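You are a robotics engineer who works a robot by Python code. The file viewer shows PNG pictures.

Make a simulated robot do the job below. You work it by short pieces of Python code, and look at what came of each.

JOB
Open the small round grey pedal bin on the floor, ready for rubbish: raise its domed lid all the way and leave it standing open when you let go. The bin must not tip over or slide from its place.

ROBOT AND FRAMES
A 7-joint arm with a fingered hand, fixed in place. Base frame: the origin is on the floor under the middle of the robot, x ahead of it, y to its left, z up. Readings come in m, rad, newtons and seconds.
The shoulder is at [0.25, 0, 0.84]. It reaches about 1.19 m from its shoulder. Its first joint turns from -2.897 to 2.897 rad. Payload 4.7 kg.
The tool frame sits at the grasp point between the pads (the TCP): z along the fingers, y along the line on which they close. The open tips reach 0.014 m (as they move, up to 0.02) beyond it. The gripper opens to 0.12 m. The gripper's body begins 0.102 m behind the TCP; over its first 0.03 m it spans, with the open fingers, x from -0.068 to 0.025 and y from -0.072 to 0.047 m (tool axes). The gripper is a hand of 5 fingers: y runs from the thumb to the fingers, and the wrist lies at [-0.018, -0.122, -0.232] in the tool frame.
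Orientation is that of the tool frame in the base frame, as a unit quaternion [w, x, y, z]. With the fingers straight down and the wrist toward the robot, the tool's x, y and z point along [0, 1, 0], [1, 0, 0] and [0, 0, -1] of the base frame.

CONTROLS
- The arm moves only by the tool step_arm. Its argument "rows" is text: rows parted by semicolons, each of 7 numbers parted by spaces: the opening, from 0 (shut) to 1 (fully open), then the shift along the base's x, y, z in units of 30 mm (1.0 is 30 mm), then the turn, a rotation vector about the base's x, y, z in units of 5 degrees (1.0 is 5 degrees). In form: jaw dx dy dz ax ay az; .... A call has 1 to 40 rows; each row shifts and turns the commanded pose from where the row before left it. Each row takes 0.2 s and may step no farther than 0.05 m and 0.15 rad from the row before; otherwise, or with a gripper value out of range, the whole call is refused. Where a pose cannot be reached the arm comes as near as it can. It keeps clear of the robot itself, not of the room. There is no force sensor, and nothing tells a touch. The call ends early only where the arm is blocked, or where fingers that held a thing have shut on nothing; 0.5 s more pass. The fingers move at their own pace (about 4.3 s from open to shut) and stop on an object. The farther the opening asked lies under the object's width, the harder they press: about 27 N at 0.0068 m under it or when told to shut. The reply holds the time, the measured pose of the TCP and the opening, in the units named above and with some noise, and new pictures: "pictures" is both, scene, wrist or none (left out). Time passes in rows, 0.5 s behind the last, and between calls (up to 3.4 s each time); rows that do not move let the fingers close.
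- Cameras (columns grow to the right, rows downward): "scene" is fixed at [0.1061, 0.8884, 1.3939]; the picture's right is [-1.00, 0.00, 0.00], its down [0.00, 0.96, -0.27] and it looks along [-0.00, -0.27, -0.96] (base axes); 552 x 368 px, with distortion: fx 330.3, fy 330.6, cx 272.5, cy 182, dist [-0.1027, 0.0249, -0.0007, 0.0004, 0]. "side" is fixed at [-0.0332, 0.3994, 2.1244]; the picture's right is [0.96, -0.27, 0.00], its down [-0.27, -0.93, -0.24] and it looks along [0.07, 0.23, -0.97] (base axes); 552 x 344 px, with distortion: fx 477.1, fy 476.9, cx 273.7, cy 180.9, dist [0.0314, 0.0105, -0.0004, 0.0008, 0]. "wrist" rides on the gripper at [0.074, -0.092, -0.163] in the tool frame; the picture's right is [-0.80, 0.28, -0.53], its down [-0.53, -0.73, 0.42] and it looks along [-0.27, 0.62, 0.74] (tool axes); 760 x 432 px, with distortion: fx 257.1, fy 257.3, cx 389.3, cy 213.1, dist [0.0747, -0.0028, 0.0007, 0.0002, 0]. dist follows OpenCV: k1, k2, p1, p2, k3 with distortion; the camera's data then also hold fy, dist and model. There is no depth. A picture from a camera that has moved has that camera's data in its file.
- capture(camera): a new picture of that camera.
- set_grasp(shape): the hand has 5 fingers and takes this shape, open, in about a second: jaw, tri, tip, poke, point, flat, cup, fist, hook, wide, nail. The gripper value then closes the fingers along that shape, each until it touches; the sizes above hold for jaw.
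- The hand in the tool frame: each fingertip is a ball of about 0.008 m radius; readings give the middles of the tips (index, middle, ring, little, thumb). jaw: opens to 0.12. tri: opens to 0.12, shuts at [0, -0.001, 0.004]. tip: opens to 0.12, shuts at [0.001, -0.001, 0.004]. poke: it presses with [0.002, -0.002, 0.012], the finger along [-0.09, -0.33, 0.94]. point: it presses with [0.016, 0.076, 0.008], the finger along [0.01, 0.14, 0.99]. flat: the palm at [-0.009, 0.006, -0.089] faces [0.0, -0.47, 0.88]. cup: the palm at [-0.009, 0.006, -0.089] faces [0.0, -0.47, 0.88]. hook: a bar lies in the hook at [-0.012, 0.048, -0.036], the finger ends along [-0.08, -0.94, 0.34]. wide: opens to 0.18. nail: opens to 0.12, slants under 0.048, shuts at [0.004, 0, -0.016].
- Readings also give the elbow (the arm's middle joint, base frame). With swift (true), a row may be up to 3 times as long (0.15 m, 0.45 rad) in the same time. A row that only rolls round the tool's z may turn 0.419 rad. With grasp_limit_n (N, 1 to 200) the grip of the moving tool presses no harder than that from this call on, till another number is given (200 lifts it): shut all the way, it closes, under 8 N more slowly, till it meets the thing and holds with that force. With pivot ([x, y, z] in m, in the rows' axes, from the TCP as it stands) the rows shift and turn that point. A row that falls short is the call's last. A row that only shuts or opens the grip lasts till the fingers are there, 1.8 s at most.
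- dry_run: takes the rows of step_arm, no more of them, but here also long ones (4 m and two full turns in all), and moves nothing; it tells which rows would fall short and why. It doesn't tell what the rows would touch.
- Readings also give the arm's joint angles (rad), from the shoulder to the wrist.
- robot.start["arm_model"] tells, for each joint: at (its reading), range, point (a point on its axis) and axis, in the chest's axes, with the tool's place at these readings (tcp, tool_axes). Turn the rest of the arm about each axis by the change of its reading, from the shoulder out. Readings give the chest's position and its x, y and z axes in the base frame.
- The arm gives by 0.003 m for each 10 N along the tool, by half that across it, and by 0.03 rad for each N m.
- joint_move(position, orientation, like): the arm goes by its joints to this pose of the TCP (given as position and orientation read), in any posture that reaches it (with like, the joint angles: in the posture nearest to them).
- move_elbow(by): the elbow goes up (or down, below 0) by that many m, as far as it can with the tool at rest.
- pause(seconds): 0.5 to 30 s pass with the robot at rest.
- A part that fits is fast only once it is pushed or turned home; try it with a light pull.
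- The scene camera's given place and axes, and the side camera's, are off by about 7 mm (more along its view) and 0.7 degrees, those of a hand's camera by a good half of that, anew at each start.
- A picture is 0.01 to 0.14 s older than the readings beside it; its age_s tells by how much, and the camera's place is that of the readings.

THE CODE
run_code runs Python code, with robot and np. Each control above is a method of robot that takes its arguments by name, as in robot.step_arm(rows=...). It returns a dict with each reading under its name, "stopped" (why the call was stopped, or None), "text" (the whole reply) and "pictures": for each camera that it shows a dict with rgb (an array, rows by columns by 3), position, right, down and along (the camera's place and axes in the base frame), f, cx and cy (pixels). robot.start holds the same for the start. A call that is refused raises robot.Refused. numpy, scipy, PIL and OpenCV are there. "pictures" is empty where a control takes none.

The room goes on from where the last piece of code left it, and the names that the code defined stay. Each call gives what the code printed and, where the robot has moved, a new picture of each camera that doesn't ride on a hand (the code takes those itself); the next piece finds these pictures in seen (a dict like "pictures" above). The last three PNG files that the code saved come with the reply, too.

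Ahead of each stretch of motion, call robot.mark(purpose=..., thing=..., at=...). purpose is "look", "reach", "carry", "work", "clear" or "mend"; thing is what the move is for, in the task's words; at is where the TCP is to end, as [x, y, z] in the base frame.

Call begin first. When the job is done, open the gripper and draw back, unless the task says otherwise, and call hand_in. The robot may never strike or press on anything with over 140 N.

Request:
begin()

```text
The code runs in /workdir/runs/start0.
clock: 0.0
position: [0.2553, 0.4544, 0.7981]
orientation: [0.001, 0.707, 0.707, 0.0]
finger_gap: 0.1196
shape: jaw
fingertips: [[0.007, 0.0685, 0.0045], [-0.0132, 0.0678, 0.0046], [-0.0331, 0.0696, 0.0008], [-0.0516, 0.0668, -0.0223], [0.0002, -0.069, 0.0032]]
joint angles: [-1.833, -0.04, 0.377, 2.0, -0.705, 1.114, 2.253]
elbow: [0.2218, 0.1066, 1.2999]
chest position: [0.2492, -0.0001, 0.8395]
chest axes: [[1.0, 0.0004, -0.0001], [-0.0004, 1.0, -0.0001], [0.0001, 0.0001, 1.0]]
at 0 s; pictures: scene, side
```

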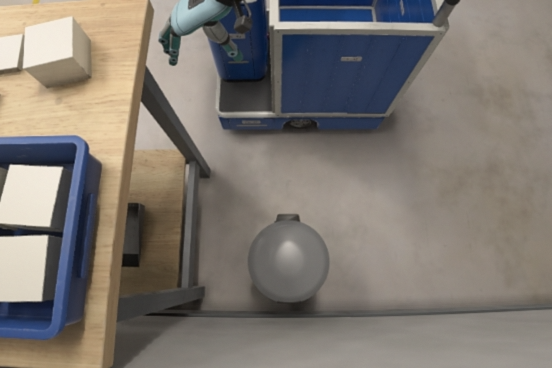

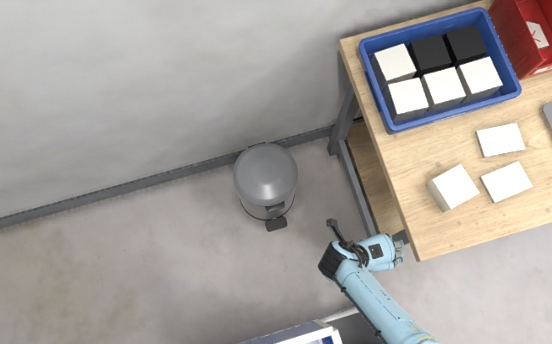

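```python
import cv2, json
from PIL import Image
S=robot.start
print(S.keys())
for k,v in S.items():
    if k not in('pictures',): print(k,v)
for n,p in S['pictures'].items():
    print(n,{k:v for k,v in p.items() if k!='rgb'})
def crop(p,box,s,name):
    im=Image.fromarray(p['rgb'] if isinstance(p,dict) else p).crop(box); im=im.resize((im.width*s,im.height*s),Image.BICUBIC); im.save(name)
crop(S['pictures']['scene'],(228,195,348,325),8,'a.png')
crop(S['pictures']['side'],(210,125,330,245),8,'b.png')
w=robot.capture(camera='wrist')
print(w.keys())
p=w['pictures']['wrist'];print({k:v for k,v in p.items() if k!='rgb'})
Image.fromarray(p['rgb']).save('w.png')
```

```text
dict_keys(['stopped', 'text', 'clock', 'position', 'orientation', 'finger_gap', 'shape', 'fingertips', 'joint angles', 'elbow', 'chest position', 'chest axes', 'pictures', 'arm_model'])
stopped None
text clock: 0.0
position: [0.2553, 0.4544, 0.7981]
orientation: [0.001, 0.707, 0.707, 0.0]
finger_gap: 0.1196
shape: jaw
fingertips: [[0.007, 0.0685, 0.0045], [-0.0132, 0.0678, 0.0046], [-0.0331, 0.0696, 0.0008], [-0.0516, 0.0668, -0.0223], [0.0002, -0.069, 0.0032]]
joint angles: [-1.833, -0.04, 0.377, 2.0, -0.705, 1.114, 2.253]
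elbow: [0.2218, 0.1066, 1.2999]
chest position: [0.2492, -0.0001, 0.8395]
chest axes: [[1.0, 0.0004, -0.0001], [-0.0004, 1.0, -0.0001], [0.0001, 0.0001, 1.0]]
clock 0.0
position [0.2553, 0.4544, 0.7981]
orientation [0.001, 0.707, 0.707, 0.0]
finger_gap 0.1196
shape jaw
fingertips [[0.007, 0.0685, 0.0045], [-0.0132, 0.0678, 0.0046], [-0.0331, 0.0696, 0.0008], [-0.0516, 0.0668, -0.0223], [0.0002, -0.069, 0.0032]]
joint angles [-1.833, -0.04, 0.377, 2.0, -0.705, 1.114, 2.253]
elbow [0.2218, 0.1066, 1.2999]
chest position [0.2492, -0.0001, 0.8395]
chest axes [[1.0, 0.0004, -0.0001], [-0.0004, 1.0, -0.0001], [0.0001, 0.0001, 1.0]]
arm_model {'at': [-1.8326, -0.04014, 0.37682, 1.99927, -0.70459, 1.11404, 2.2527], 'range': [[-2.86234, 2.86234], [-1.46608, 2.05949], [-0.45379, 1.65806], [0.03491, 2.56563], [-2.86234, 2.86234], [-2.00713, 2.00713], [-3.00197, 3.00197]], 'point': [[0.0, -0.0001, -0.1599], [-0.0001, -0.0001, 0.0001], [0.0025, -0.0096, 0.2437], [-0.0288, 0.107, 0.4598], [-0.0623, 0.2318, 0.3946], [-0.1171, 0.4367, 0.1909], [-0.075, 0.4367, 0.135]], 'axis': [[0.0001, 0.0001, -1.0], [-0.9659, -0.2589, -0.0001], [-0.9659, -0.2589, -0.0001], [-0.9659, -0.2589, -0.0001], [-0.1867, 0.6967, -0.6927], [-0.6198, -0.6306, -0.4672], [0.6019, 0.0002, -0.7986]], 'slides': [False, False, False, False, False, False, False], 'tcp': [0.0053, 0.4546, -0.0414], 'tool_axes': [[-0.0004, 1.0, -0.0001], [1.0, 0.0004, 0.0], [0.0, -0.0001, -1.0]]}
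scene {'position': array([0.1061, 0.8884, 1.3939]), 'right': array([-1.    ,  0.0016,  0.    ]), 'down': array([ 0.0015,  0.9624, -0.2716]), 'along': array([-4.000e-04, -2.716e-01, -9.624e-01]), 'f': 330.3, 'cx': 272.5, 'cy': 182.0, 'fy': 330.6, 'dist': array([-0.1027,  0.0249, -0.0007,  0.0004,  0.    ]), 'model': 'radial', 'age_s': 0.065}
wrist {'position': array([0.165 , 0.5287, 0.962 ]), 'right': array([ 0.2809, -0.803 ,  0.5256]), 'down': array([-0.7322, -0.5333, -0.4236]), 'along': array([ 0.6204, -0.2659, -0.7377]), 'f': 257.1, 'cx': 389.3, 'cy': 213.1, 'fy': 257.3, 'dist': array([ 0.0747, -0.0028,  0.0007,  0.0002,  0.    ]), 'model': 'radial', 'age_s': 0.029}
side {'position': array([-0.0332,  0.3994,  2.1244]), 'right': array([ 0.9615, -0.2747,  0.    ]), 'down': array([-0.2669, -0.9341, -0.2371]), 'along': array([ 0.0651,  0.228 , -0.9715]), 'f': 477.1, 'cx': 273.7, 'cy': 180.9, 'fy': 476.9, 'dist': array([ 0.0314,  0.0105, -0.0004,  0.0008,  0.    ]), 'model': 'radial', 'age_s': 0.049}
dict_keys(['stopped', 'text', 'taken', 'pictures'])
{'position': array([0.165 , 0.5287, 0.962 ]), 'right': array([ 0.2809, -0.803 ,  0.5256]), 'down': array([-0.7322, -0.5333, -0.4236]), 'along': array([ 0.6204, -0.2659, -0.7377]), 'f': 257.1, 'cx': 389.3, 'cy': 213.1, 'fy': 257.3, 'dist': array([ 0.0747, -0.0028,  0.0007,  0.0002,  0.    ]), 'model': 'radial', 'age_s': 0.029}
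at 0 s; pictures: a.png, b.png, w.png
```

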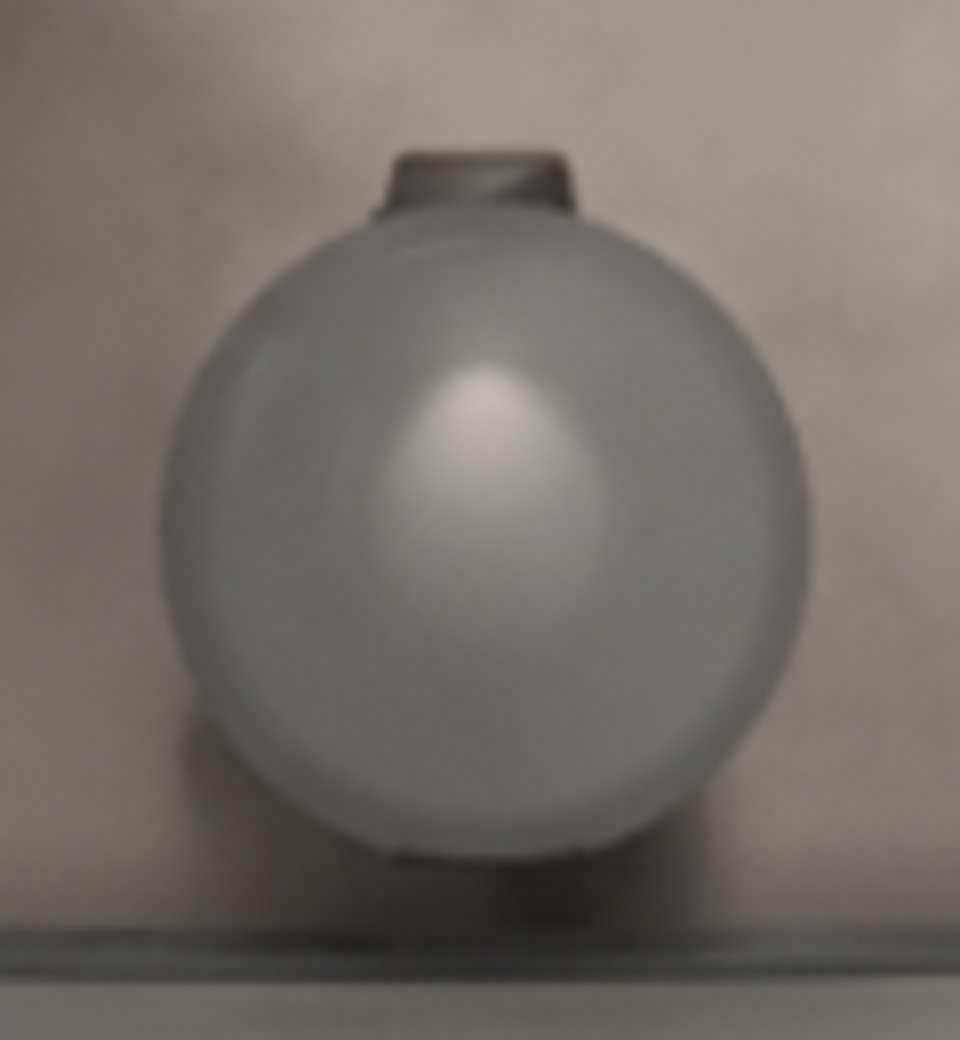

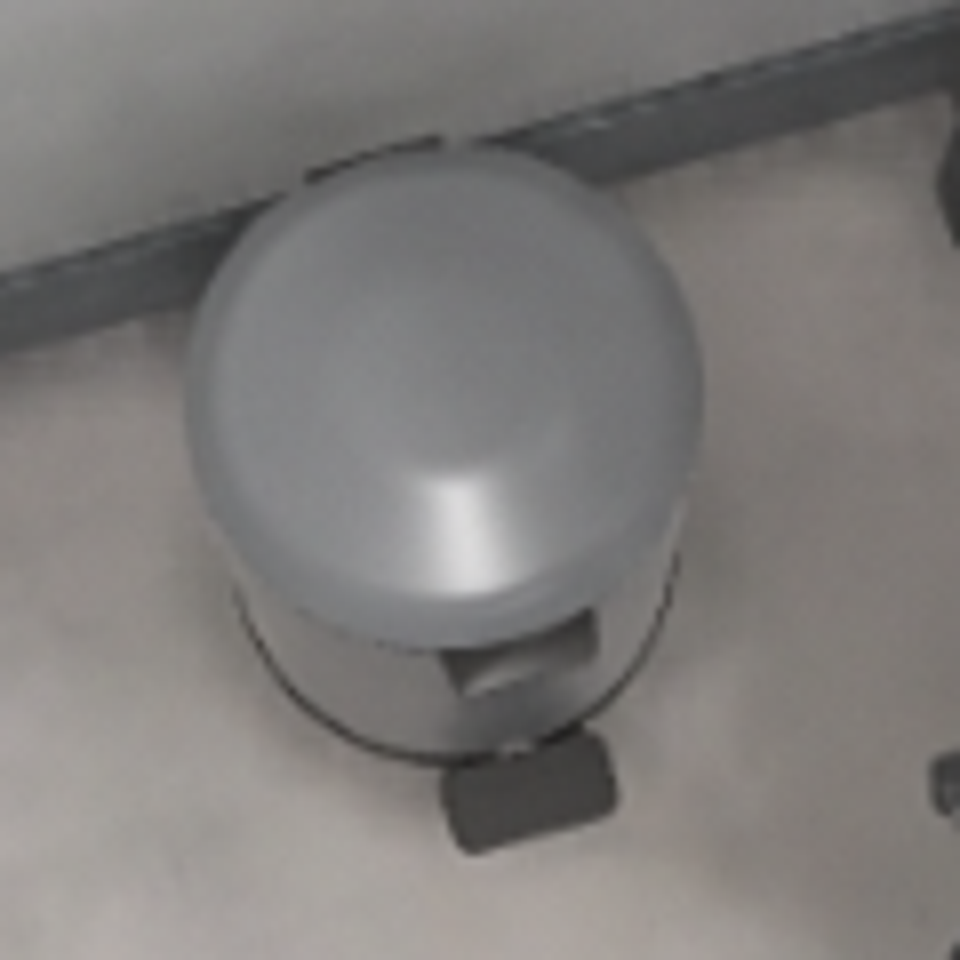

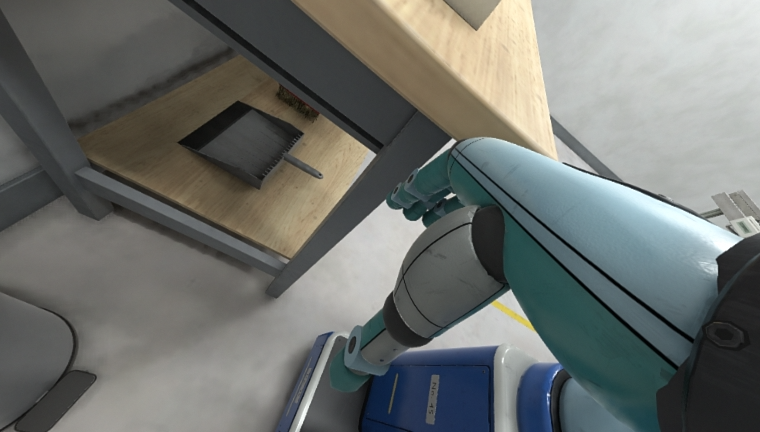

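```python
def K(p): return np.array([[p['f'],0,p['cx']],[0,p['fy'],p['cy']],[0,0,1]])
def Rm(p): return np.array([p['right'],p['down'],p['along']])
def ray(p,u,v):
    x=cv2.undistortPointsIter(np.array([[[u,v]]],float),K(p),np.array(p['dist']),None,None,(3,100,1e-9))[0,0]
    d=Rm(p).T@np.array([x[0],x[1],1]); return np.array(p['position']),d/np.linalg.norm(d)
def proj(p,P):
    P=np.atleast_2d(P); c=(P-p['position'])@Rm(p).T
    return cv2.projectPoints(c.reshape(-1,1,3),np.zeros(3),np.zeros(3),K(p),np.array(p['dist']))[0].reshape(-1,2)
def onz(p,u,v,z):
    o,d=ray(p,u,v); return o+d*(z-o[2])/d[2]
def tri(*obs):
    A=np.zeros((3,3));b=np.zeros(3);rs=[ray(*o) for o in obs]
    for o,d in rs:
        M=np.eye(3)-np.outer(d,d);A+=M;b+=M@o
    P=np.linalg.solve(A,b)
    return P,[np.linalg.norm(np.cross(P-o,d)) for o,d in rs]
def avg(cam,n=8):
    ps=[robot.capture(camera=cam)['pictures'][cam] for i in range(n)]
    p=dict(ps[-1]); p['rgb']=np.mean([q['rgb'].astype(float) for q in ps],0).round().astype(np.uint8); return p
sc0=avg('scene');sd0=avg('side');wr0=avg('wrist')
def crop(p,box,s,name,gain=1,gam=1):
    a=(p['rgb'] if isinstance(p,dict) else p)
    a=np.clip((a/255.)**gam*gain*255,0,255).astype(np.uint8)
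    im=Image.fromarray(a).crop(box); im=im.resize((im.width*s,im.height*s),Image.LANCZOS); im.save(name)
crop(sc0,(268,205,308,235),24,'a.png',1.6)
crop(sd0,(255,192,295,237),22,'b.png',1.4)
crop(wr0,(0,280,130,432),6,'c.png',1.5)
print(robot.capture(camera='side')['text'])
```

```text
taken
at 0 s; pictures: a.png, b.png, c.png
```

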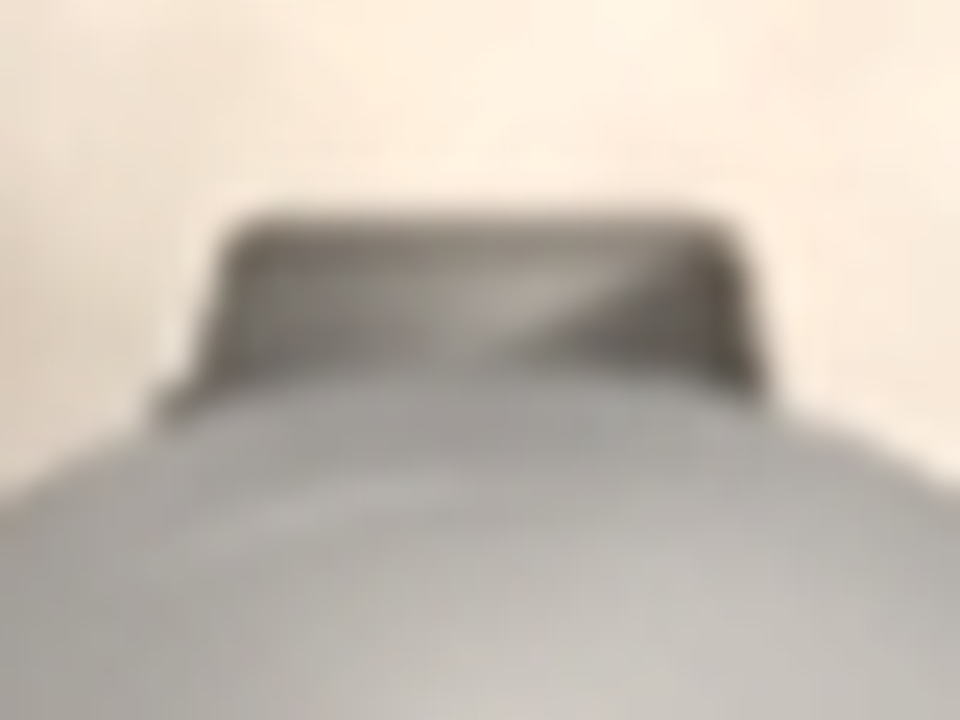

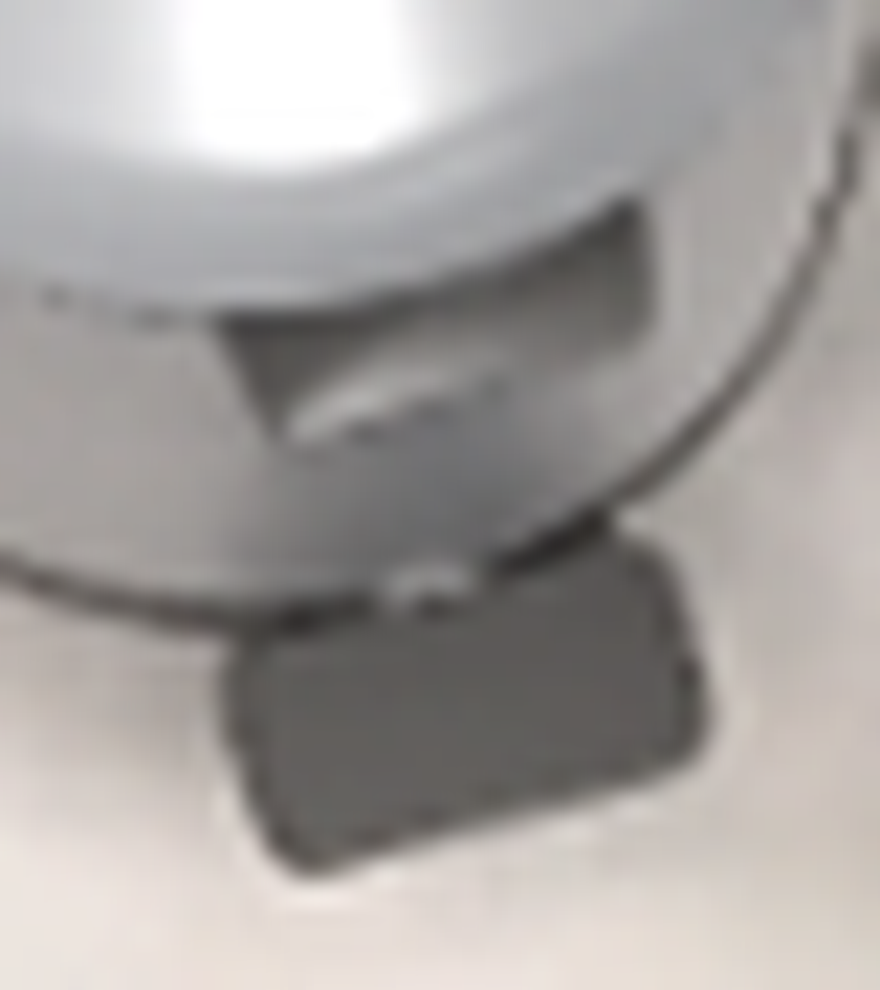

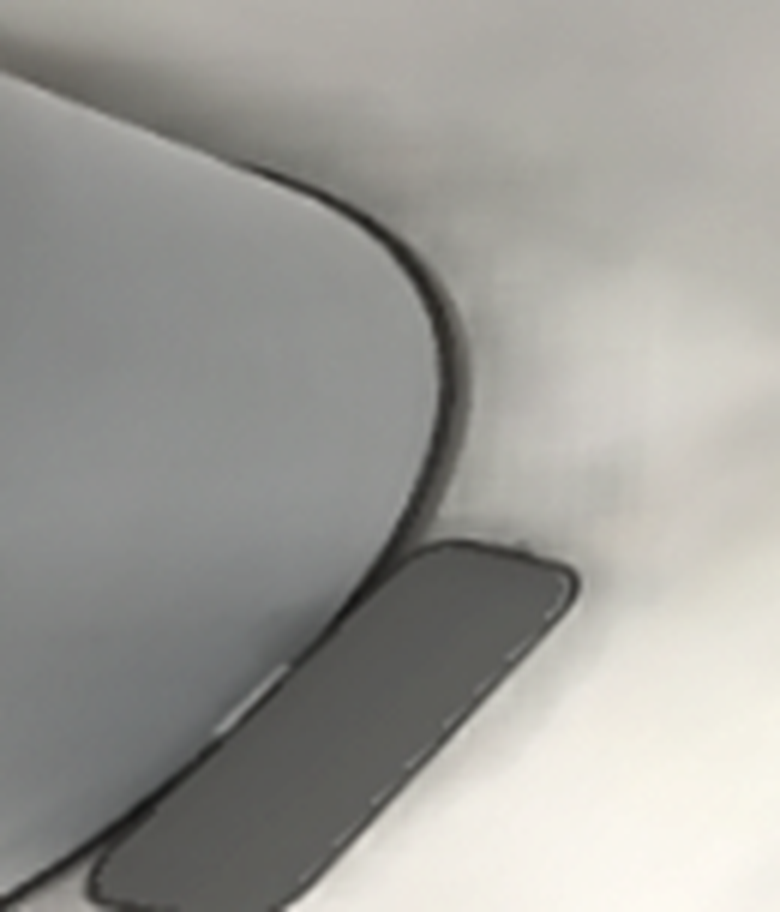

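```python
print('tab+x',tri((sc0,277.1,213.6),(sd0,284.3,207)))
print('tab-x',tri((sc0,298.3,213.6),(sd0,267.7,212.3)))
print('hinge+x',tri((sc0,228+390/8-.5,195+860/8-.5),(sd0,210+442/8-.5,125+135/8-.5)))
print('hinge-x',tri((sc0,228+595/8-.5,195+860/8-.5),(sd0,210+305/8-.5,125+175/8-.5)))
from scipy.optimize import least_squares
from scipy.ndimage import map_coordinates, gaussian_filter
def edge(p,c,r0,r1,angs):
    g=p['rgb'].astype(float); out=[]
    for a in angs:
        rr=np.arange(r0,r1,.1); u=c[0]+rr*np.cos(a); v=c[1]+rr*np.sin(a)
        pr=np.array([map_coordinates(g[...,k],[v,u],order=3) for k in range(3)])
        gr=np.linalg.norm(np.gradient(pr,axis=1),axis=0); i=gr.argmax(); out.append((u[i],v[i]))
    return np.array(out)
e1=edge(sc0,(288.2,261.2),37,44,np.radians(np.r_[-65:45:8,140:245:8]))
e2=edge(sd0,(265.2,174.2),29.5,35,np.radians(np.r_[-50:20:6,160:220:6,-85,-78,-70]))
def res(x):
    r=[]
    for p,e in((sc0,e1),(sd0,e2)):
        for u,v in e:
            P=onz(p,u,v,x[2]); r.append(np.hypot(P[0]-x[0],P[1]-x[1])-x[3])
    return r
s=least_squares(res,[.05,.85,.3,.13],loss='soft_l1',f_scale=.002);print(s.x,np.round(s.fun,4))
# base ring in side
for uv in [(235,590),(290,700),(400,760),(620,695),(678,560)]:
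    print(onz(sd0,210+uv[0]/8-.5,125+uv[1]/8-.5,0.01))
print('pedal',tri((sd0,255+705/22-.5,192+750/22-.5),(wr0,580/6-.5,280+580/6-.5)))
print('wall',onz(sc0,350,310.5,0),onz(sd0,150,186,0),onz(sd0,310,141.5,0))
print('table corner',tri((sd0,419,261),(sc0,151,2)))
print('table edge',onz(sc0,125,150,.8),onz(sd0,380,150,.8))
print('cart',onz(sc0,440,28,.75),onz(sd0,325,322,.75),tri((sc0,270,30),(sd0,335,327)))
```

```text
tab+x (array([0.09295278, 0.70312067, 0.37562999]), [np.float64(0.0015217474094865926), np.float64(0.0015217474094865037)])
tab-x (array([0.02731181, 0.70206347, 0.37114982]), [np.float64(0.0025503185355082525), np.float64(0.0025503185355082517)])
hinge+x (array([0.09438328, 0.96759072, 0.38183931]), [np.float64(0.0009976194779476649), np.float64(0.0009976194779476365)])
hinge-x (array([0.02278243, 0.96629649, 0.38598507]), [np.float64(0.0023267747482050324), np.float64(0.0023267747482050246)])
[0.05952181 0.8467685  0.38284835 0.12294347] [ 0.     -0.0002  0.0005  0.0005  0.0002  0.0007  0.0008  0.0004  0.
  0.0001  0.0007  0.0013  0.0006  0.0003 -0.0007  0.0079 -0.0001 -0.0004
 -0.0004 -0.0011 -0.0009 -0.0005 -0.0005 -0.001  -0.001  -0.0009 -0.001
 -0.0005  0.0103 -0.011  -0.0001 -0.0002  0.0002  0.0002 -0.0001  0.0009
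  0.0008  0.0011  0.0019  0.0009  0.0024 -0.      0.0003 -0.0007 -0.0134
 -0.0018 -0.0014 -0.0006 -0.0015 -0.0016  0.0025  0.0057 -0.0011]
[-0.06511393  0.86120276  0.01      ]
[-0.05169394  0.79183391  0.01      ]
[-0.00144288  0.74211607  0.01      ]
[0.12718782 0.74369654 0.01      ]
[0.18055332 0.80905691 0.01      ]
pedal (array([0.10735583, 0.68456323, 0.02392289]), [np.float64(0.003954234878249331), np.float64(0.003954234878249582)])
wall [-0.20576057  1.03315899  0.        ] [-0.44033093  1.02997186  0.        ] [0.32440424 1.03372931 0.        ]
table corner (array([0.34335602, 0.38510899, 0.89758834]), [np.float64(0.0018435734051860159), np.float64(0.0018435734051858842)])
table edge [0.39549615 0.65519181 0.8       ] [0.37690538 0.71425087 0.8       ]
cart [-0.30682283  0.3142184   0.75      ] [0.08472303 0.29782317 0.75      ] (array([0.11293661, 0.27200784, 0.68269632]), [np.float64(0.001130432442892343), np.float64(0.0011304324428924116)])
at 0 s; pictures: none, as the robot has not moved
```

```python
from scipy.spatial.transform import Rotation as Rot, Slerp
def Rq(q): return Rot.from_quat([q[1],q[2],q[3],q[0]])
def rows_from(poses,jaw=1.0):
    out=[]
    for (p0,r0),(p1,r1) in zip(poses[:-1],poses[1:]):
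        d=(np.array(p1)-p0)/.03; a=np.degrees((r1*r0.inv()).as_rotvec())/5
        out.append(' '.join(['%.3f'%jaw]+['%.4f'%x for x in np.r_[d,a]]))
    return '; '.join(out)
P0=np.array(S['position']);R0=Rq(S['orientation'])
R1=Rot.from_matrix(np.array([[1,0,0],[0,0,-1],[0,1,0]]).T)
tipm=np.array([-0.013,0.068,0.0045])
P1=np.array([0.06,0.655,0.352])-R1.apply(tipm);print(P1)
sl=Slerp([0,1],Rot.concatenate([R0,R1]))
def bez(ps,t):
    ps=[np.array(p,float) for p in ps]
    while len(ps)>1: ps=[(1-t)*a+t*b for a,b in zip(ps[:-1],ps[1:])]
    return ps[0]
N=22
ts=np.linspace(0,1,N+1); ss=0.5*ts+0.5*(3*ts**2-2*ts**3)
path=[(bez([P0,P0+[-.14,.05,-.02],P1+[0,-.04,.14],P1],s),sl(s)) for s in ss]
d=robot.dry_run(rows=rows_from(path));print(d)
H=np.array([0.06,0.967,0.38])
arc=[(H+0.255*np.array([0,-np.cos(a),np.sin(a)])-R1.apply(tipm),R1) for a in np.radians(np.arange(-5,106,10))]
d=robot.dry_run(rows=rows_from(path+arc));print(d['text'])
box=np.array([[x,y,z] for x in(-.068,.028) for y in(-.079,.086) for z in(-.154,.013)])
for p,r in path[::2]:
    b=p+r.apply(box); print(np.round(p,3),np.round(p+r.apply([-0.018,-0.122,-0.232]),3),np.round(b.min(0),3),np.round(b.max(0),3))
crop(sc0,(130,0,480,150),3,'a.png');crop(sd0,(220,200,460,344),4,'b.png')
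```

```text
[0.073  0.6505 0.42  ]
{'stopped': None, 'text': 'would fall short: row 12, 13, 14, 15, 16, 18 (row 12: joint 3, 7 at its end (1 is at the shoulder); short by 0.011 m and 0.052 rad; another posture of the arm reaches the last pose)\nfingertips at the last pose, as now bent (base frame): [[0.08, 0.655, 0.353], [0.06, 0.656, 0.353], [0.04, 0.651, 0.351], [0.022, 0.629, 0.353], [0.073, 0.654, 0.49]]', 'would fall short': 'row 12, 13, 14, 15, 16, 18 (row 12: joint 3, 7 at its end (1 is at the shoulder); short by 0.011 m and 0.052 rad; another posture of the arm reaches the last pose)', 'fingertips at the last pose, as now bent (base frame)': [[0.08, 0.655, 0.353], [0.06, 0.656, 0.353], [0.04, 0.651, 0.351], [0.022, 0.629, 0.353], [0.073, 0.654, 0.49]], 'pictures': {}}
would fall short: row 12, 13, 14, 15, 16, 17, 18, 19, 20, 21, 22 (row 12: joint 3, 7 at its end (1 is at the shoulder); short by 0.011 m and 0.052 rad; another posture of the arm reaches the last pose)
fingertips at the last pose, as now bent (base frame): [[0.08, 1.033, 0.627], [0.06, 1.034, 0.627], [0.04, 1.029, 0.626], [0.022, 1.007, 0.628], [0.073, 1.032, 0.764]]
[0.255 0.454 0.798] [0.133 0.437 1.03 ] [0.176 0.386 0.785] [0.341 0.483 0.952]
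[0.232 0.463 0.793] [0.125 0.437 1.031] [0.148 0.379 0.769] [0.33  0.498 0.953]
[0.204 0.477 0.78 ] [0.116 0.438 1.024] [0.113 0.372 0.743] [0.315 0.518 0.948]
[0.174 0.496 0.757] [0.108 0.437 1.004] [0.078 0.367 0.704] [0.297 0.544 0.93 ]
[0.146 0.518 0.723] [0.103 0.435 0.968] [0.045 0.367 0.654] [0.276 0.571 0.896]
[0.122 0.543 0.679] [0.098 0.432 0.916] [0.019 0.374 0.596] [0.252 0.598 0.848]
[0.103 0.569 0.628] [0.093 0.429 0.85 ] [0.002 0.387 0.535] [0.225 0.621 0.787]
[0.089 0.593 0.575] [0.087 0.425 0.777] [-0.008  0.408  0.477] [0.196 0.64  0.719]
[0.08  0.614 0.524] [0.08  0.422 0.704] [-0.01   0.432  0.425] [0.167 0.653 0.651]
[0.075 0.631 0.48 ] [0.071 0.42  0.637] [-0.006  0.457  0.384] [0.14  0.66  0.588]
[0.073 0.643 0.445] [0.062 0.419 0.581] [-0.001  0.479  0.354] [0.118 0.663 0.536]
[0.073 0.651 0.42 ] [0.055 0.418 0.542] [0.005 0.497 0.334] [0.101 0.664 0.499]
at 0 s; pictures: scene, side, a.png, b.png
```

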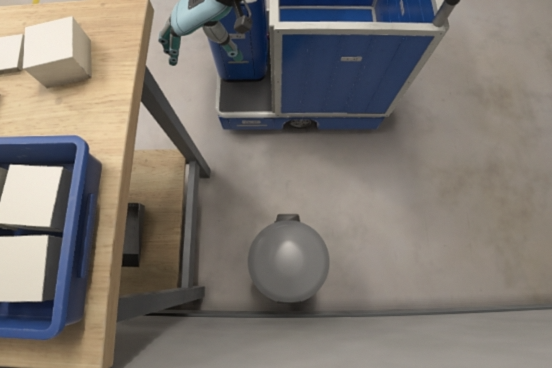

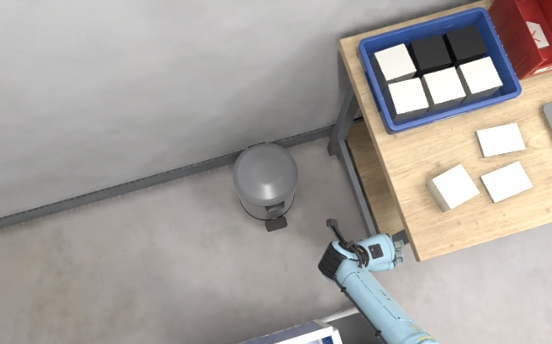

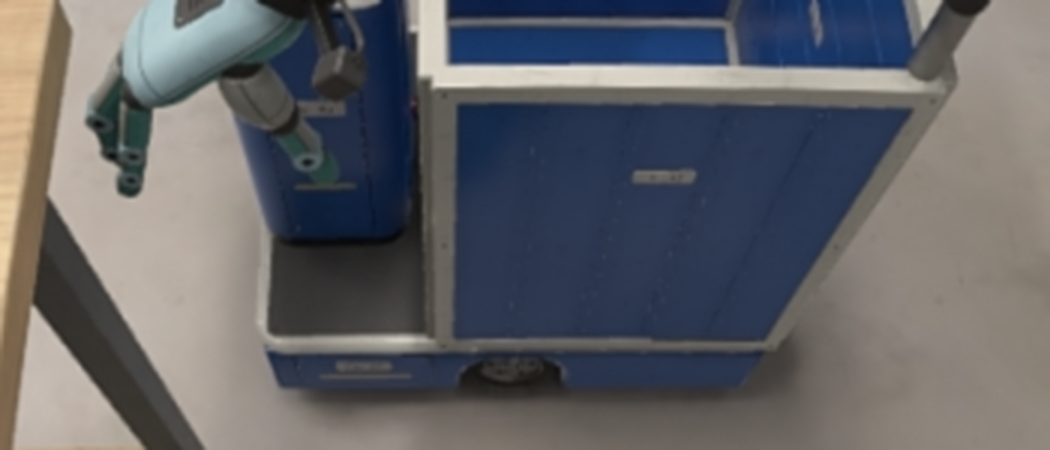

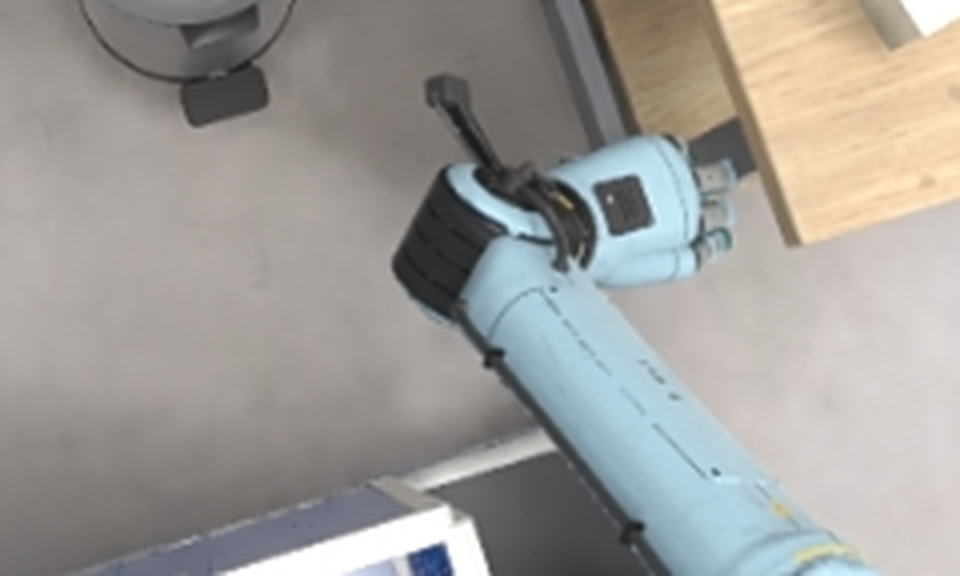

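```python
M=S['arm_model'];q0=np.array(M['at']);rng=np.array(M['range']);pts=np.array(M['point']);axs=np.array(M['axis']);axs/=np.linalg.norm(axs,axis=1)[:,None]
C=np.array([0.25,0,0.8395])
def fk(q):
    R=np.eye(3);t=np.zeros(3);J=[];A=[]
    for i in range(7):
        J.append(R@pts[i]+t+C);A.append(R@axs[i])
        Ri=Rot.from_rotvec(axs[i]*(q[i]-q0[i])).as_matrix(); t=t+R@(pts[i]-Ri@pts[i]); R=R@Ri
    return R@M['tcp']+t+C,Rot.from_matrix(R@np.array(M['tool_axes']).T),np.array(J),np.array(A)
def ik(p,r,q,lim=True):
    q=np.array(q,float)
    for it in range(200):
        P,R,J,A=fk(q); e=np.r_[p-P,(r*R.inv()).as_rotvec()*.3]
        if np.linalg.norm(e)<1e-4:break
        Jm=np.vstack([np.cross(A,P-J).T,A.T*.3])
        for k in range(2):
            dq=Jm.T@np.linalg.solve(Jm@Jm.T+1e-4*np.eye(6),e)
            bad=((q>=rng[:,1]-1e-6)&(dq>0))|((q<=rng[:,0]+1e-6)&(dq<0))
            if not lim: bad[4:]=False
            Jm[:,bad]=0
        q+=dq*min(1,.1/max(1e-9,abs(dq).max()))
        n=7 if lim else 4
        q[:n]=np.clip(q[:n],rng[:n,0],rng[:n,1])
    return q,np.linalg.norm(e)
np.set_printoptions(suppress=True,precision=4,linewidth=160)
q=q0
for p,r in path+arc:
    q,e=ik(p,r,q,False);print(np.round(q,2),round(e,4),np.round(fk(q)[2][3],2))
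```

```text
[-1.83 -0.04  0.38  2.   -0.7   1.12  2.25] 0.0 [0.22 0.11 1.3 ]
[-1.84 -0.04  0.38  1.99 -0.68  1.1   2.29] 0.0 [0.22 0.11 1.3 ]
[-1.85 -0.04  0.38  1.99 -0.65  1.07  2.33] 0.0 [0.22 0.11 1.3 ]
[-1.86 -0.04  0.39  1.98 -0.62  1.04  2.39] 0.0 [0.22 0.11 1.3 ]
[-1.87 -0.03  0.4   1.98 -0.59  0.99  2.46] 0.0 [0.22 0.11 1.3 ]
[-1.88 -0.03  0.42  1.97 -0.56  0.93  2.53] 0.0 [0.21 0.12 1.29]
[-1.88 -0.02  0.44  1.97 -0.54  0.86  2.62] 0.0 [0.21 0.12 1.29]
[-1.89 -0.01  0.47  1.96 -0.53  0.77  2.72] 0.0 [0.21 0.13 1.28]
[-1.9  -0.    0.5   1.96 -0.54  0.67  2.83] 0.0 [0.2  0.15 1.28]
[-1.9   0.01  0.55  1.94 -0.57  0.56  2.97] 0.0 [0.19 0.16 1.27]
[-1.91  0.02  0.62  1.92 -0.64  0.45  3.14] 0.0 [0.19 0.17 1.25]
[-1.92  0.01  0.73  1.86 -0.76  0.35  3.37] 0.0001 [0.18 0.19 1.23]
[-1.92 -0.04  0.92  1.74 -0.93  0.28  3.64] 0.0 [0.18 0.19 1.21]
[-1.93 -0.13  1.18  1.56 -1.08  0.25  3.89] 0.0 [0.18 0.19 1.17]
[-1.94 -0.23  1.46  1.35 -1.2   0.23  4.09] 0.0 [0.18 0.17 1.12]
[-1.95 -0.27  1.66  1.17 -1.41  0.22  4.39] 0.0001 [0.18 0.17 1.08]
[-1.95 -0.18  1.66  1.14 -1.95  0.24  5.02] 0.0 [0.17 0.19 1.06]
[-1.96 -0.08  1.66  1.1  -2.26  0.32  5.43] 0.0 [0.16 0.21 1.04]
[-1.97  0.02  1.66  1.05 -2.42  0.4   5.67] 0.0 [0.15 0.22 1.02]
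[-1.98  0.11  1.66  1.   -2.49  0.48  5.82] 0.0 [0.15 0.24 0.99]
[-1.99  0.19  1.66  0.94 -2.52  0.54  5.92] 0.0 [0.14 0.24 0.97]
[-2.    0.25  1.66  0.89 -2.54  0.6   6.  ] 0.0 [0.13 0.25 0.95]
[-2.01  0.31  1.66  0.85 -2.54  0.64  6.05] 0.0001 [0.13 0.26 0.94]
[-1.96  0.41  1.56  0.76 -2.54  0.56  6.  ] 0.0 [0.13 0.28 0.93]
[-1.96  0.29  1.57  0.85 -2.51  0.53  5.96] 0.0 [0.14 0.27 0.97]
[-1.95  0.19  1.54  0.92 -2.46  0.5   5.9 ] 0.0 [0.15 0.26 1.  ]
[-1.94  0.14  1.48  0.97 -2.41  0.45  5.84] 0.0 [0.15 0.26 1.03]
[-1.93  0.13  1.4   1.01 -2.35  0.4   5.75] 0.0 [0.15 0.26 1.05]
[-1.91  0.16  1.3   1.03 -2.27  0.36  5.66] 0.0 [0.15 0.27 1.07]
[-1.89  0.22  1.17  1.04 -2.19  0.32  5.55] 0.0 [0.15 0.29 1.08]
[-1.87  0.32  1.02  1.04 -2.1   0.28  5.44] 0.0 [0.15 0.31 1.09]
[-1.86  0.45  0.84  1.05 -1.99  0.25  5.32] 0.0 [0.15 0.34 1.09]
[-1.84  0.61  0.63  1.06 -1.86  0.22  5.17] 0.0 [0.15 0.37 1.08]
[-1.82  0.8   0.37  1.08 -1.69  0.2   4.99] 0.0 [0.15 0.4  1.07]
[-1.81  1.02  0.09  1.09 -1.42  0.19  4.71] 0.0001 [0.14 0.43 1.04]
at 0 s; pictures: none, as the robot has not moved
```

```python
def Rp(p): return Rot.from_rotvec([-np.radians(p),0,0])*R1   # pitch fingers down by p
Ra=Rp(15);Pa=np.array([0.06,0.660,0.365])-Ra.apply(tipm);print(Pa,Ra.as_matrix())
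qa,e=ik(Pa,Ra,[-1.97,.3,1.25,1.2,.9,-.45,2.6]);print(qa,e)
for s in np.linspace(0,1,15):
    q=q0+(qa-q0)*s;P,R,J,A=fk(q);b=P+R.apply(box)
    print(round(s,2),'tip',np.round(P+R.apply(tipm),3),'thumb',np.round(P+R.apply([0,-.069,.003]),3),np.round(b.min(0),3),np.round(b.max(0),3),'elb',np.round(J[3],2),'wr',np.round(J[5],2))
q=qa
for a in np.arange(-5,106,10):
    r=Rp(15-20*max(a,0)/100);p=H+0.255*np.array([0,-np.cos(np.radians(a)),np.sin(np.radians(a))])-r.apply(tipm)
    q,e=ik(p,r,q);print(a,np.round(q,2),round(e,4),np.round(fk(q)[2][[3,5]],2).ravel())
```

```text
[0.073  0.6733 0.4318] [[ 1.      0.      0.    ]
 [ 0.     -0.2588  0.9659]
 [ 0.     -0.9659 -0.2588]]
[-1.9557  0.355   1.3321  1.0824  0.7562 -0.3437  2.7245] 5.857383882787193e-06
0.0 tip [0.323 0.442 0.794] thumb [0.186 0.455 0.795] [0.176 0.387 0.785] [0.341 0.483 0.952] elb [0.22 0.11 1.3 ] wr [0.13 0.44 1.03]
0.07 tip [0.283 0.459 0.749] thumb [0.148 0.479 0.768] [0.134 0.397 0.736] [0.323 0.507 0.926] elb [0.21 0.13 1.29] wr [0.12 0.45 1.01]
0.14 tip [0.242 0.477 0.707] thumb [0.112 0.503 0.743] [0.092 0.406 0.69 ] [0.302 0.532 0.899] elb [0.2  0.16 1.27] wr [0.12 0.47 0.98]
0.21 tip [0.201 0.495 0.668] thumb [0.078 0.528 0.721] [0.052 0.414 0.648] [0.28  0.558 0.872] elb [0.2  0.18 1.26] wr [0.11 0.48 0.96]
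0.29 tip [0.162 0.513 0.632] thumb [0.049 0.553 0.699] [0.016 0.421 0.61 ] [0.257 0.584 0.844] elb [0.19 0.2  1.24] wr [0.1  0.49 0.93]
0.36 tip [0.125 0.532 0.599] thumb [0.024 0.578 0.679] [-0.015  0.428  0.575] [0.233 0.609 0.816] elb [0.18 0.22 1.22] wr [0.09 0.5  0.9 ]
0.43 tip [0.093 0.551 0.568] thumb [0.005 0.603 0.66 ] [-0.04   0.435  0.543] [0.21  0.634 0.787] elb [0.17 0.24 1.2 ] wr [0.08 0.51 0.87]
0.5 tip [0.066 0.571 0.539] thumb [-0.008  0.626  0.641] [-0.06   0.443  0.514] [0.187 0.657 0.758] elb [0.16 0.25 1.17] wr [0.08 0.51 0.84]
0.57 tip [0.044 0.59  0.512] thumb [-0.015  0.648  0.621] [-0.072  0.451  0.487] [0.166 0.678 0.728] elb [0.16 0.27 1.15] wr [0.07 0.52 0.81]
0.64 tip [0.029 0.608 0.486] thumb [-0.015  0.667  0.602] [-0.076  0.46   0.461] [0.147 0.696 0.698] elb [0.15 0.28 1.13] wr [0.07 0.52 0.77]
0.71 tip [0.021 0.625 0.46 ] thumb [-0.009  0.683  0.582] [-0.074  0.469  0.437] [0.13  0.709 0.668] elb [0.15 0.29 1.1 ] wr [0.06 0.51 0.74]
0.79 tip [0.02  0.64  0.435] thumb [0.004 0.694 0.561] [-0.064  0.478  0.413] [0.117 0.718 0.637] elb [0.14 0.29 1.07] wr [0.06 0.51 0.71]
0.86 tip [0.027 0.651 0.411] thumb [0.022 0.7   0.54 ] [-0.047  0.488  0.39 ] [0.108 0.72  0.607] elb [0.14 0.3  1.05] wr [0.06 0.5  0.67]
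0.93 tip [0.04  0.658 0.388] thumb [0.046 0.7   0.518] [-0.024  0.496  0.367] [0.102 0.717 0.577] elb [0.13 0.3  1.02] wr [0.06 0.49 0.64]
1.0 tip [0.06  0.66  0.365] thumb [0.073 0.694 0.498] [0.005 0.502 0.345] [0.101 0.706 0.548] elb [0.13 0.3  1.  ] wr [0.06 0.48 0.61]
-5 [-1.92  0.49  1.21  1.01  0.81 -0.3   2.64] 0.0 [0.13 0.33 0.98 0.06 0.53 0.6 ]
5 [-1.92  0.4   1.19  1.1   0.84 -0.3   2.6 ] 0.0 [0.13 0.32 1.02 0.06 0.53 0.64]
15 [-1.92  0.33  1.17  1.16  0.86 -0.3   2.58] 0.0 [0.14 0.31 1.04 0.06 0.53 0.68]
25 [-1.92  0.29  1.12  1.2   0.89 -0.3   2.53] 0.0 [0.14 0.3  1.07 0.06 0.54 0.72]
35 [-1.91  0.28  1.06  1.23  0.93 -0.3   2.48] 0.0 [0.15 0.3  1.09 0.06 0.55 0.75]
45 [-1.9   0.29  0.99  1.23  0.96 -0.29  2.43] 0.0 [0.15 0.3  1.1  0.06 0.57 0.77]
55 [-1.89  0.34  0.91  1.22  1.   -0.28  2.37] 0.0 [0.15 0.31 1.11 0.06 0.6  0.8 ]
65 [-1.87  0.4   0.83  1.18  1.04 -0.27  2.31] 0.0 [0.15 0.32 1.1  0.06 0.63 0.81]
75 [-1.86  0.49  0.75  1.13  1.07 -0.26  2.26] 0.0 [0.15 0.34 1.09 0.06 0.66 0.82]
85 [-1.84  0.59  0.67  1.06  1.1  -0.25  2.21] 0.0 [0.15 0.37 1.08 0.06 0.7  0.82]
95 [-1.83  0.71  0.58  0.98  1.13 -0.24  2.16] 0.0 [0.15 0.39 1.05 0.06 0.74 0.81]
105 [-1.82  0.85  0.48  0.89  1.17 -0.23  2.11] 0.0 [0.15 0.42 1.02 0.06 0.78 0.79]
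at 0 s; pictures: none, as the robot has not moved
```

```python
def qw(r): x=r.as_quat(); return [float(x[3]),float(x[0]),float(x[1]),float(x[2])]
robot.mark(purpose='reach',thing="pedal bin's lid (front tab)",at=[float(x) for x in Pa])
r=robot.joint_move(position=[float(x) for x in Pa],orientation=qw(Ra),like=[float(x) for x in qa])
print(r['text'],r['stopped'])
wr1=avg('wrist',4);print({k:v for k,v in wr1.items() if k!='rgb'})
crop(wr1,(0,0,760,432),2,'w.png')
```

```text
clock: 2.9
position: [0.0732, 0.6741, 0.4316]
orientation: [-0.609, 0.793, 0.0, 0.0]
finger_gap: 0.1201
shape: jaw
fingertips: [[0.007, 0.0685, 0.0045], [-0.0132, 0.0678, 0.0046], [-0.0331, 0.0696, 0.0008], [-0.0516, 0.0668, -0.0223], [0.0002, -0.069, 0.0032]]
joint angles: [-1.957, 0.351, 1.342, 1.075, 0.756, -0.342, 2.724]
elbow: [0.131, 0.2984, 0.9962]
chest position: [0.2491, -0.0002, 0.8395]
chest axes: [[1.0, 0.0, -0.0001], [0.0, 1.0, -0.0002], [0.0001, 0.0002, 1.0]] None
{'position': array([0.1476, 0.5398, 0.5629]), 'right': array([-0.8036, -0.58  , -0.1334]), 'down': array([-0.5318,  0.5992,  0.5985]), 'along': array([-0.2673,  0.5519, -0.7899]), 'f': 257.1, 'cx': 389.3, 'cy': 213.1, 'fy': 257.3, 'dist': array([ 0.0747, -0.0028,  0.0007,  0.0002,  0.    ]), 'model': 'radial', 'age_s': 0.015}
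at 3 s; pictures: scene, side, w.png
```

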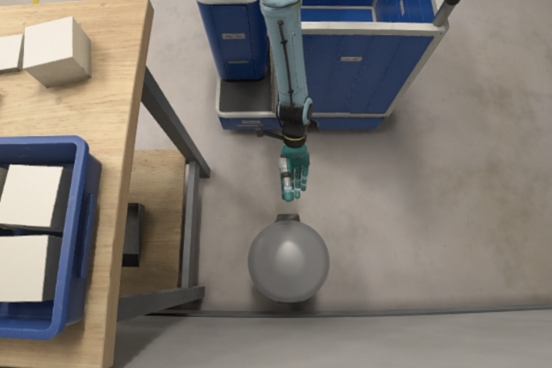

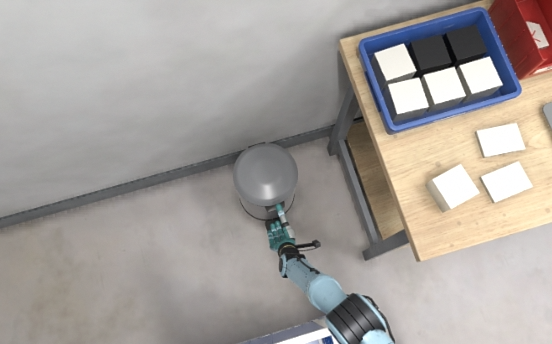

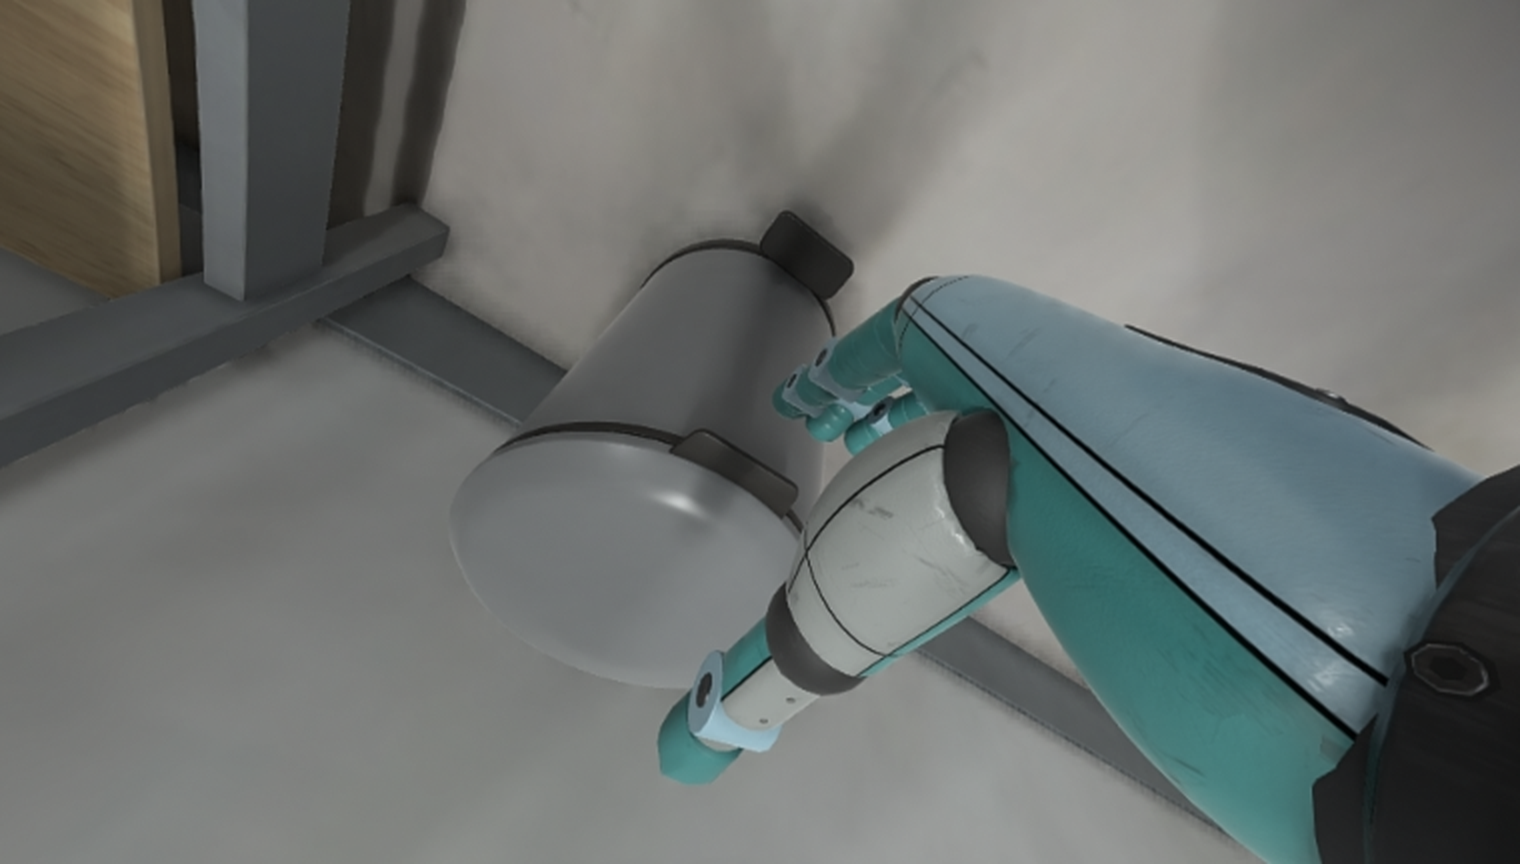

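```python
sc1=avg('scene',6);sd1=avg('side',6)
Pc=np.array(r['position']);Rc=Rq(r['orientation']);tips=Pc+Rc.apply(r['fingertips']);print(tips)
from PIL import ImageDraw
def over(p,box,s,name,Ps=(),gain=1,lines=()):
    a=np.clip(p['rgb']*float(gain),0,255).astype(np.uint8)
    im=Image.fromarray(a).crop(box); im=im.resize((im.width*s,im.height*s),Image.LANCZOS); d=ImageDraw.Draw(im)
    f=lambda uv:((uv[0]+.5-box[0])*s,(uv[1]+.5-box[1])*s)
    if len(Ps):
        for uv in proj(p,np.array(Ps)):
            x,y=f(uv); d.ellipse([x-3,y-3,x+3,y+3],outline=(255,0,0))
    for L in lines: d.line([f(uv) for uv in proj(p,np.array(L))],fill=(255,255,0))
    im.save(name)
an=np.radians(np.arange(0,361,5))
circ=lambda c,R:np.c_[c[0]+R*np.cos(an),c[1]+R*np.sin(an),np.full(len(an),c[2])]
ex=[[.093,.703,.375],[.027,.702,.372]]
over(wr1,(300,160,460,290),7,'a.png',np.r_[tips,ex],1.4,[circ([.0595,.847,.383],.123)])
over(sc1,(258,160,318,240),12,'b.png',np.r_[tips,ex],1.3)
over(sd1,(250,190,310,260),14,'c.png',np.r_[tips,ex],1.3)
```

```text
[[0.0802 0.6608 0.3643]
 [0.06   0.661  0.3649]
 [0.0401 0.6569 0.3642]
 [0.0216 0.6353 0.3728]
 [0.0734 0.695  0.4974]]
at 3 s; pictures: a.png, b.png, c.png
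```

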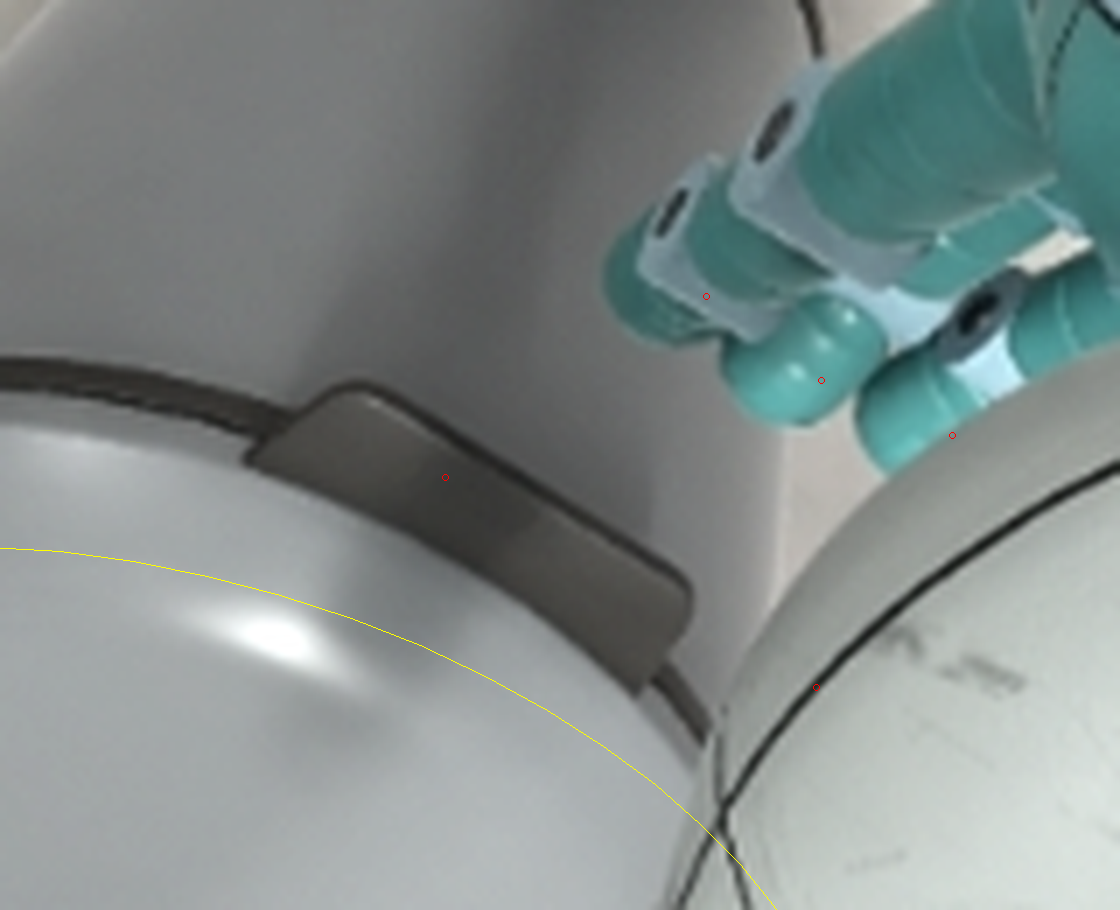

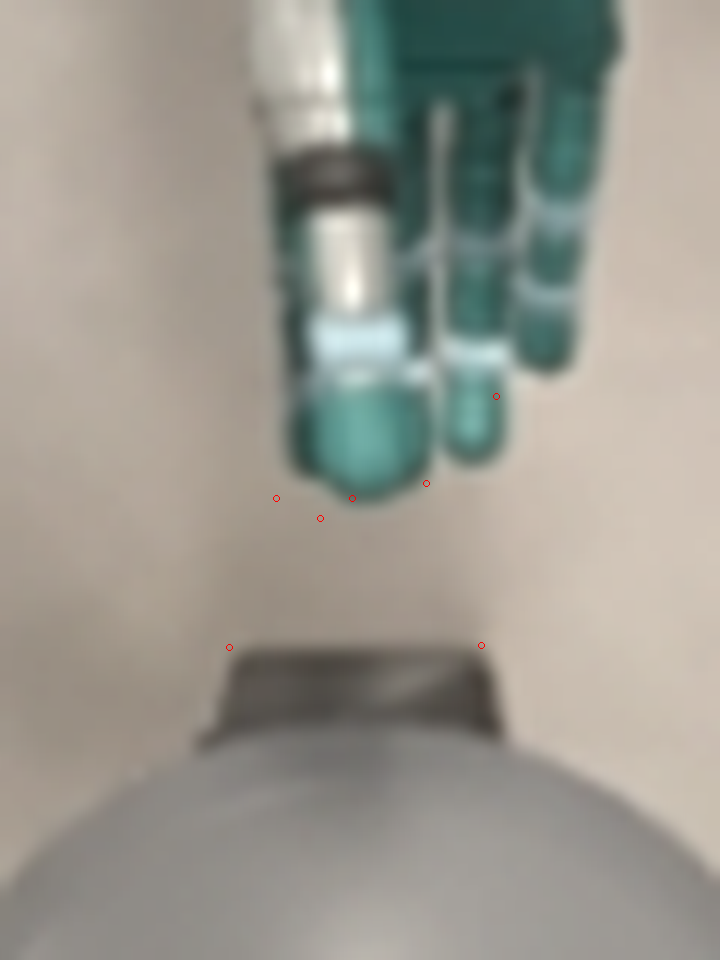

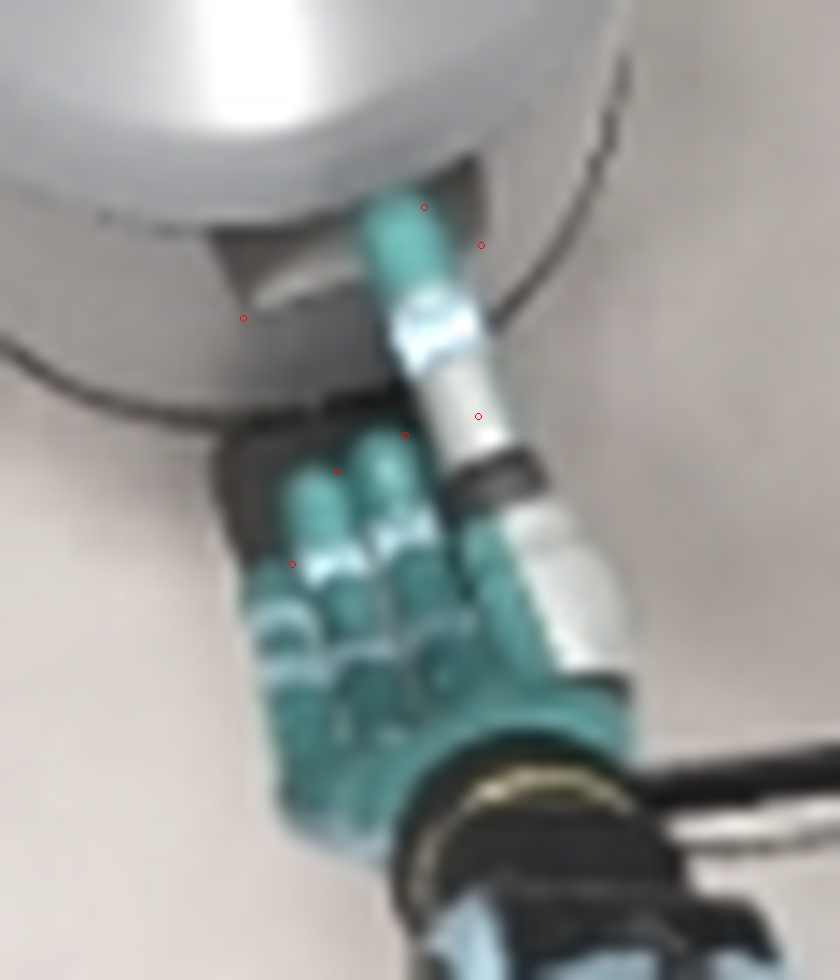

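```python
over(wr1,(310,310,400,400),10,'a.png',tips,1.3)
over(wr1,(215,90,445,360),4,'b.png',(),1.5)
over(sd0,(235,132,285,162),20,'c.png',(),1.4)
```

```text
at 3 s; pictures: a.png, b.png, c.png
```

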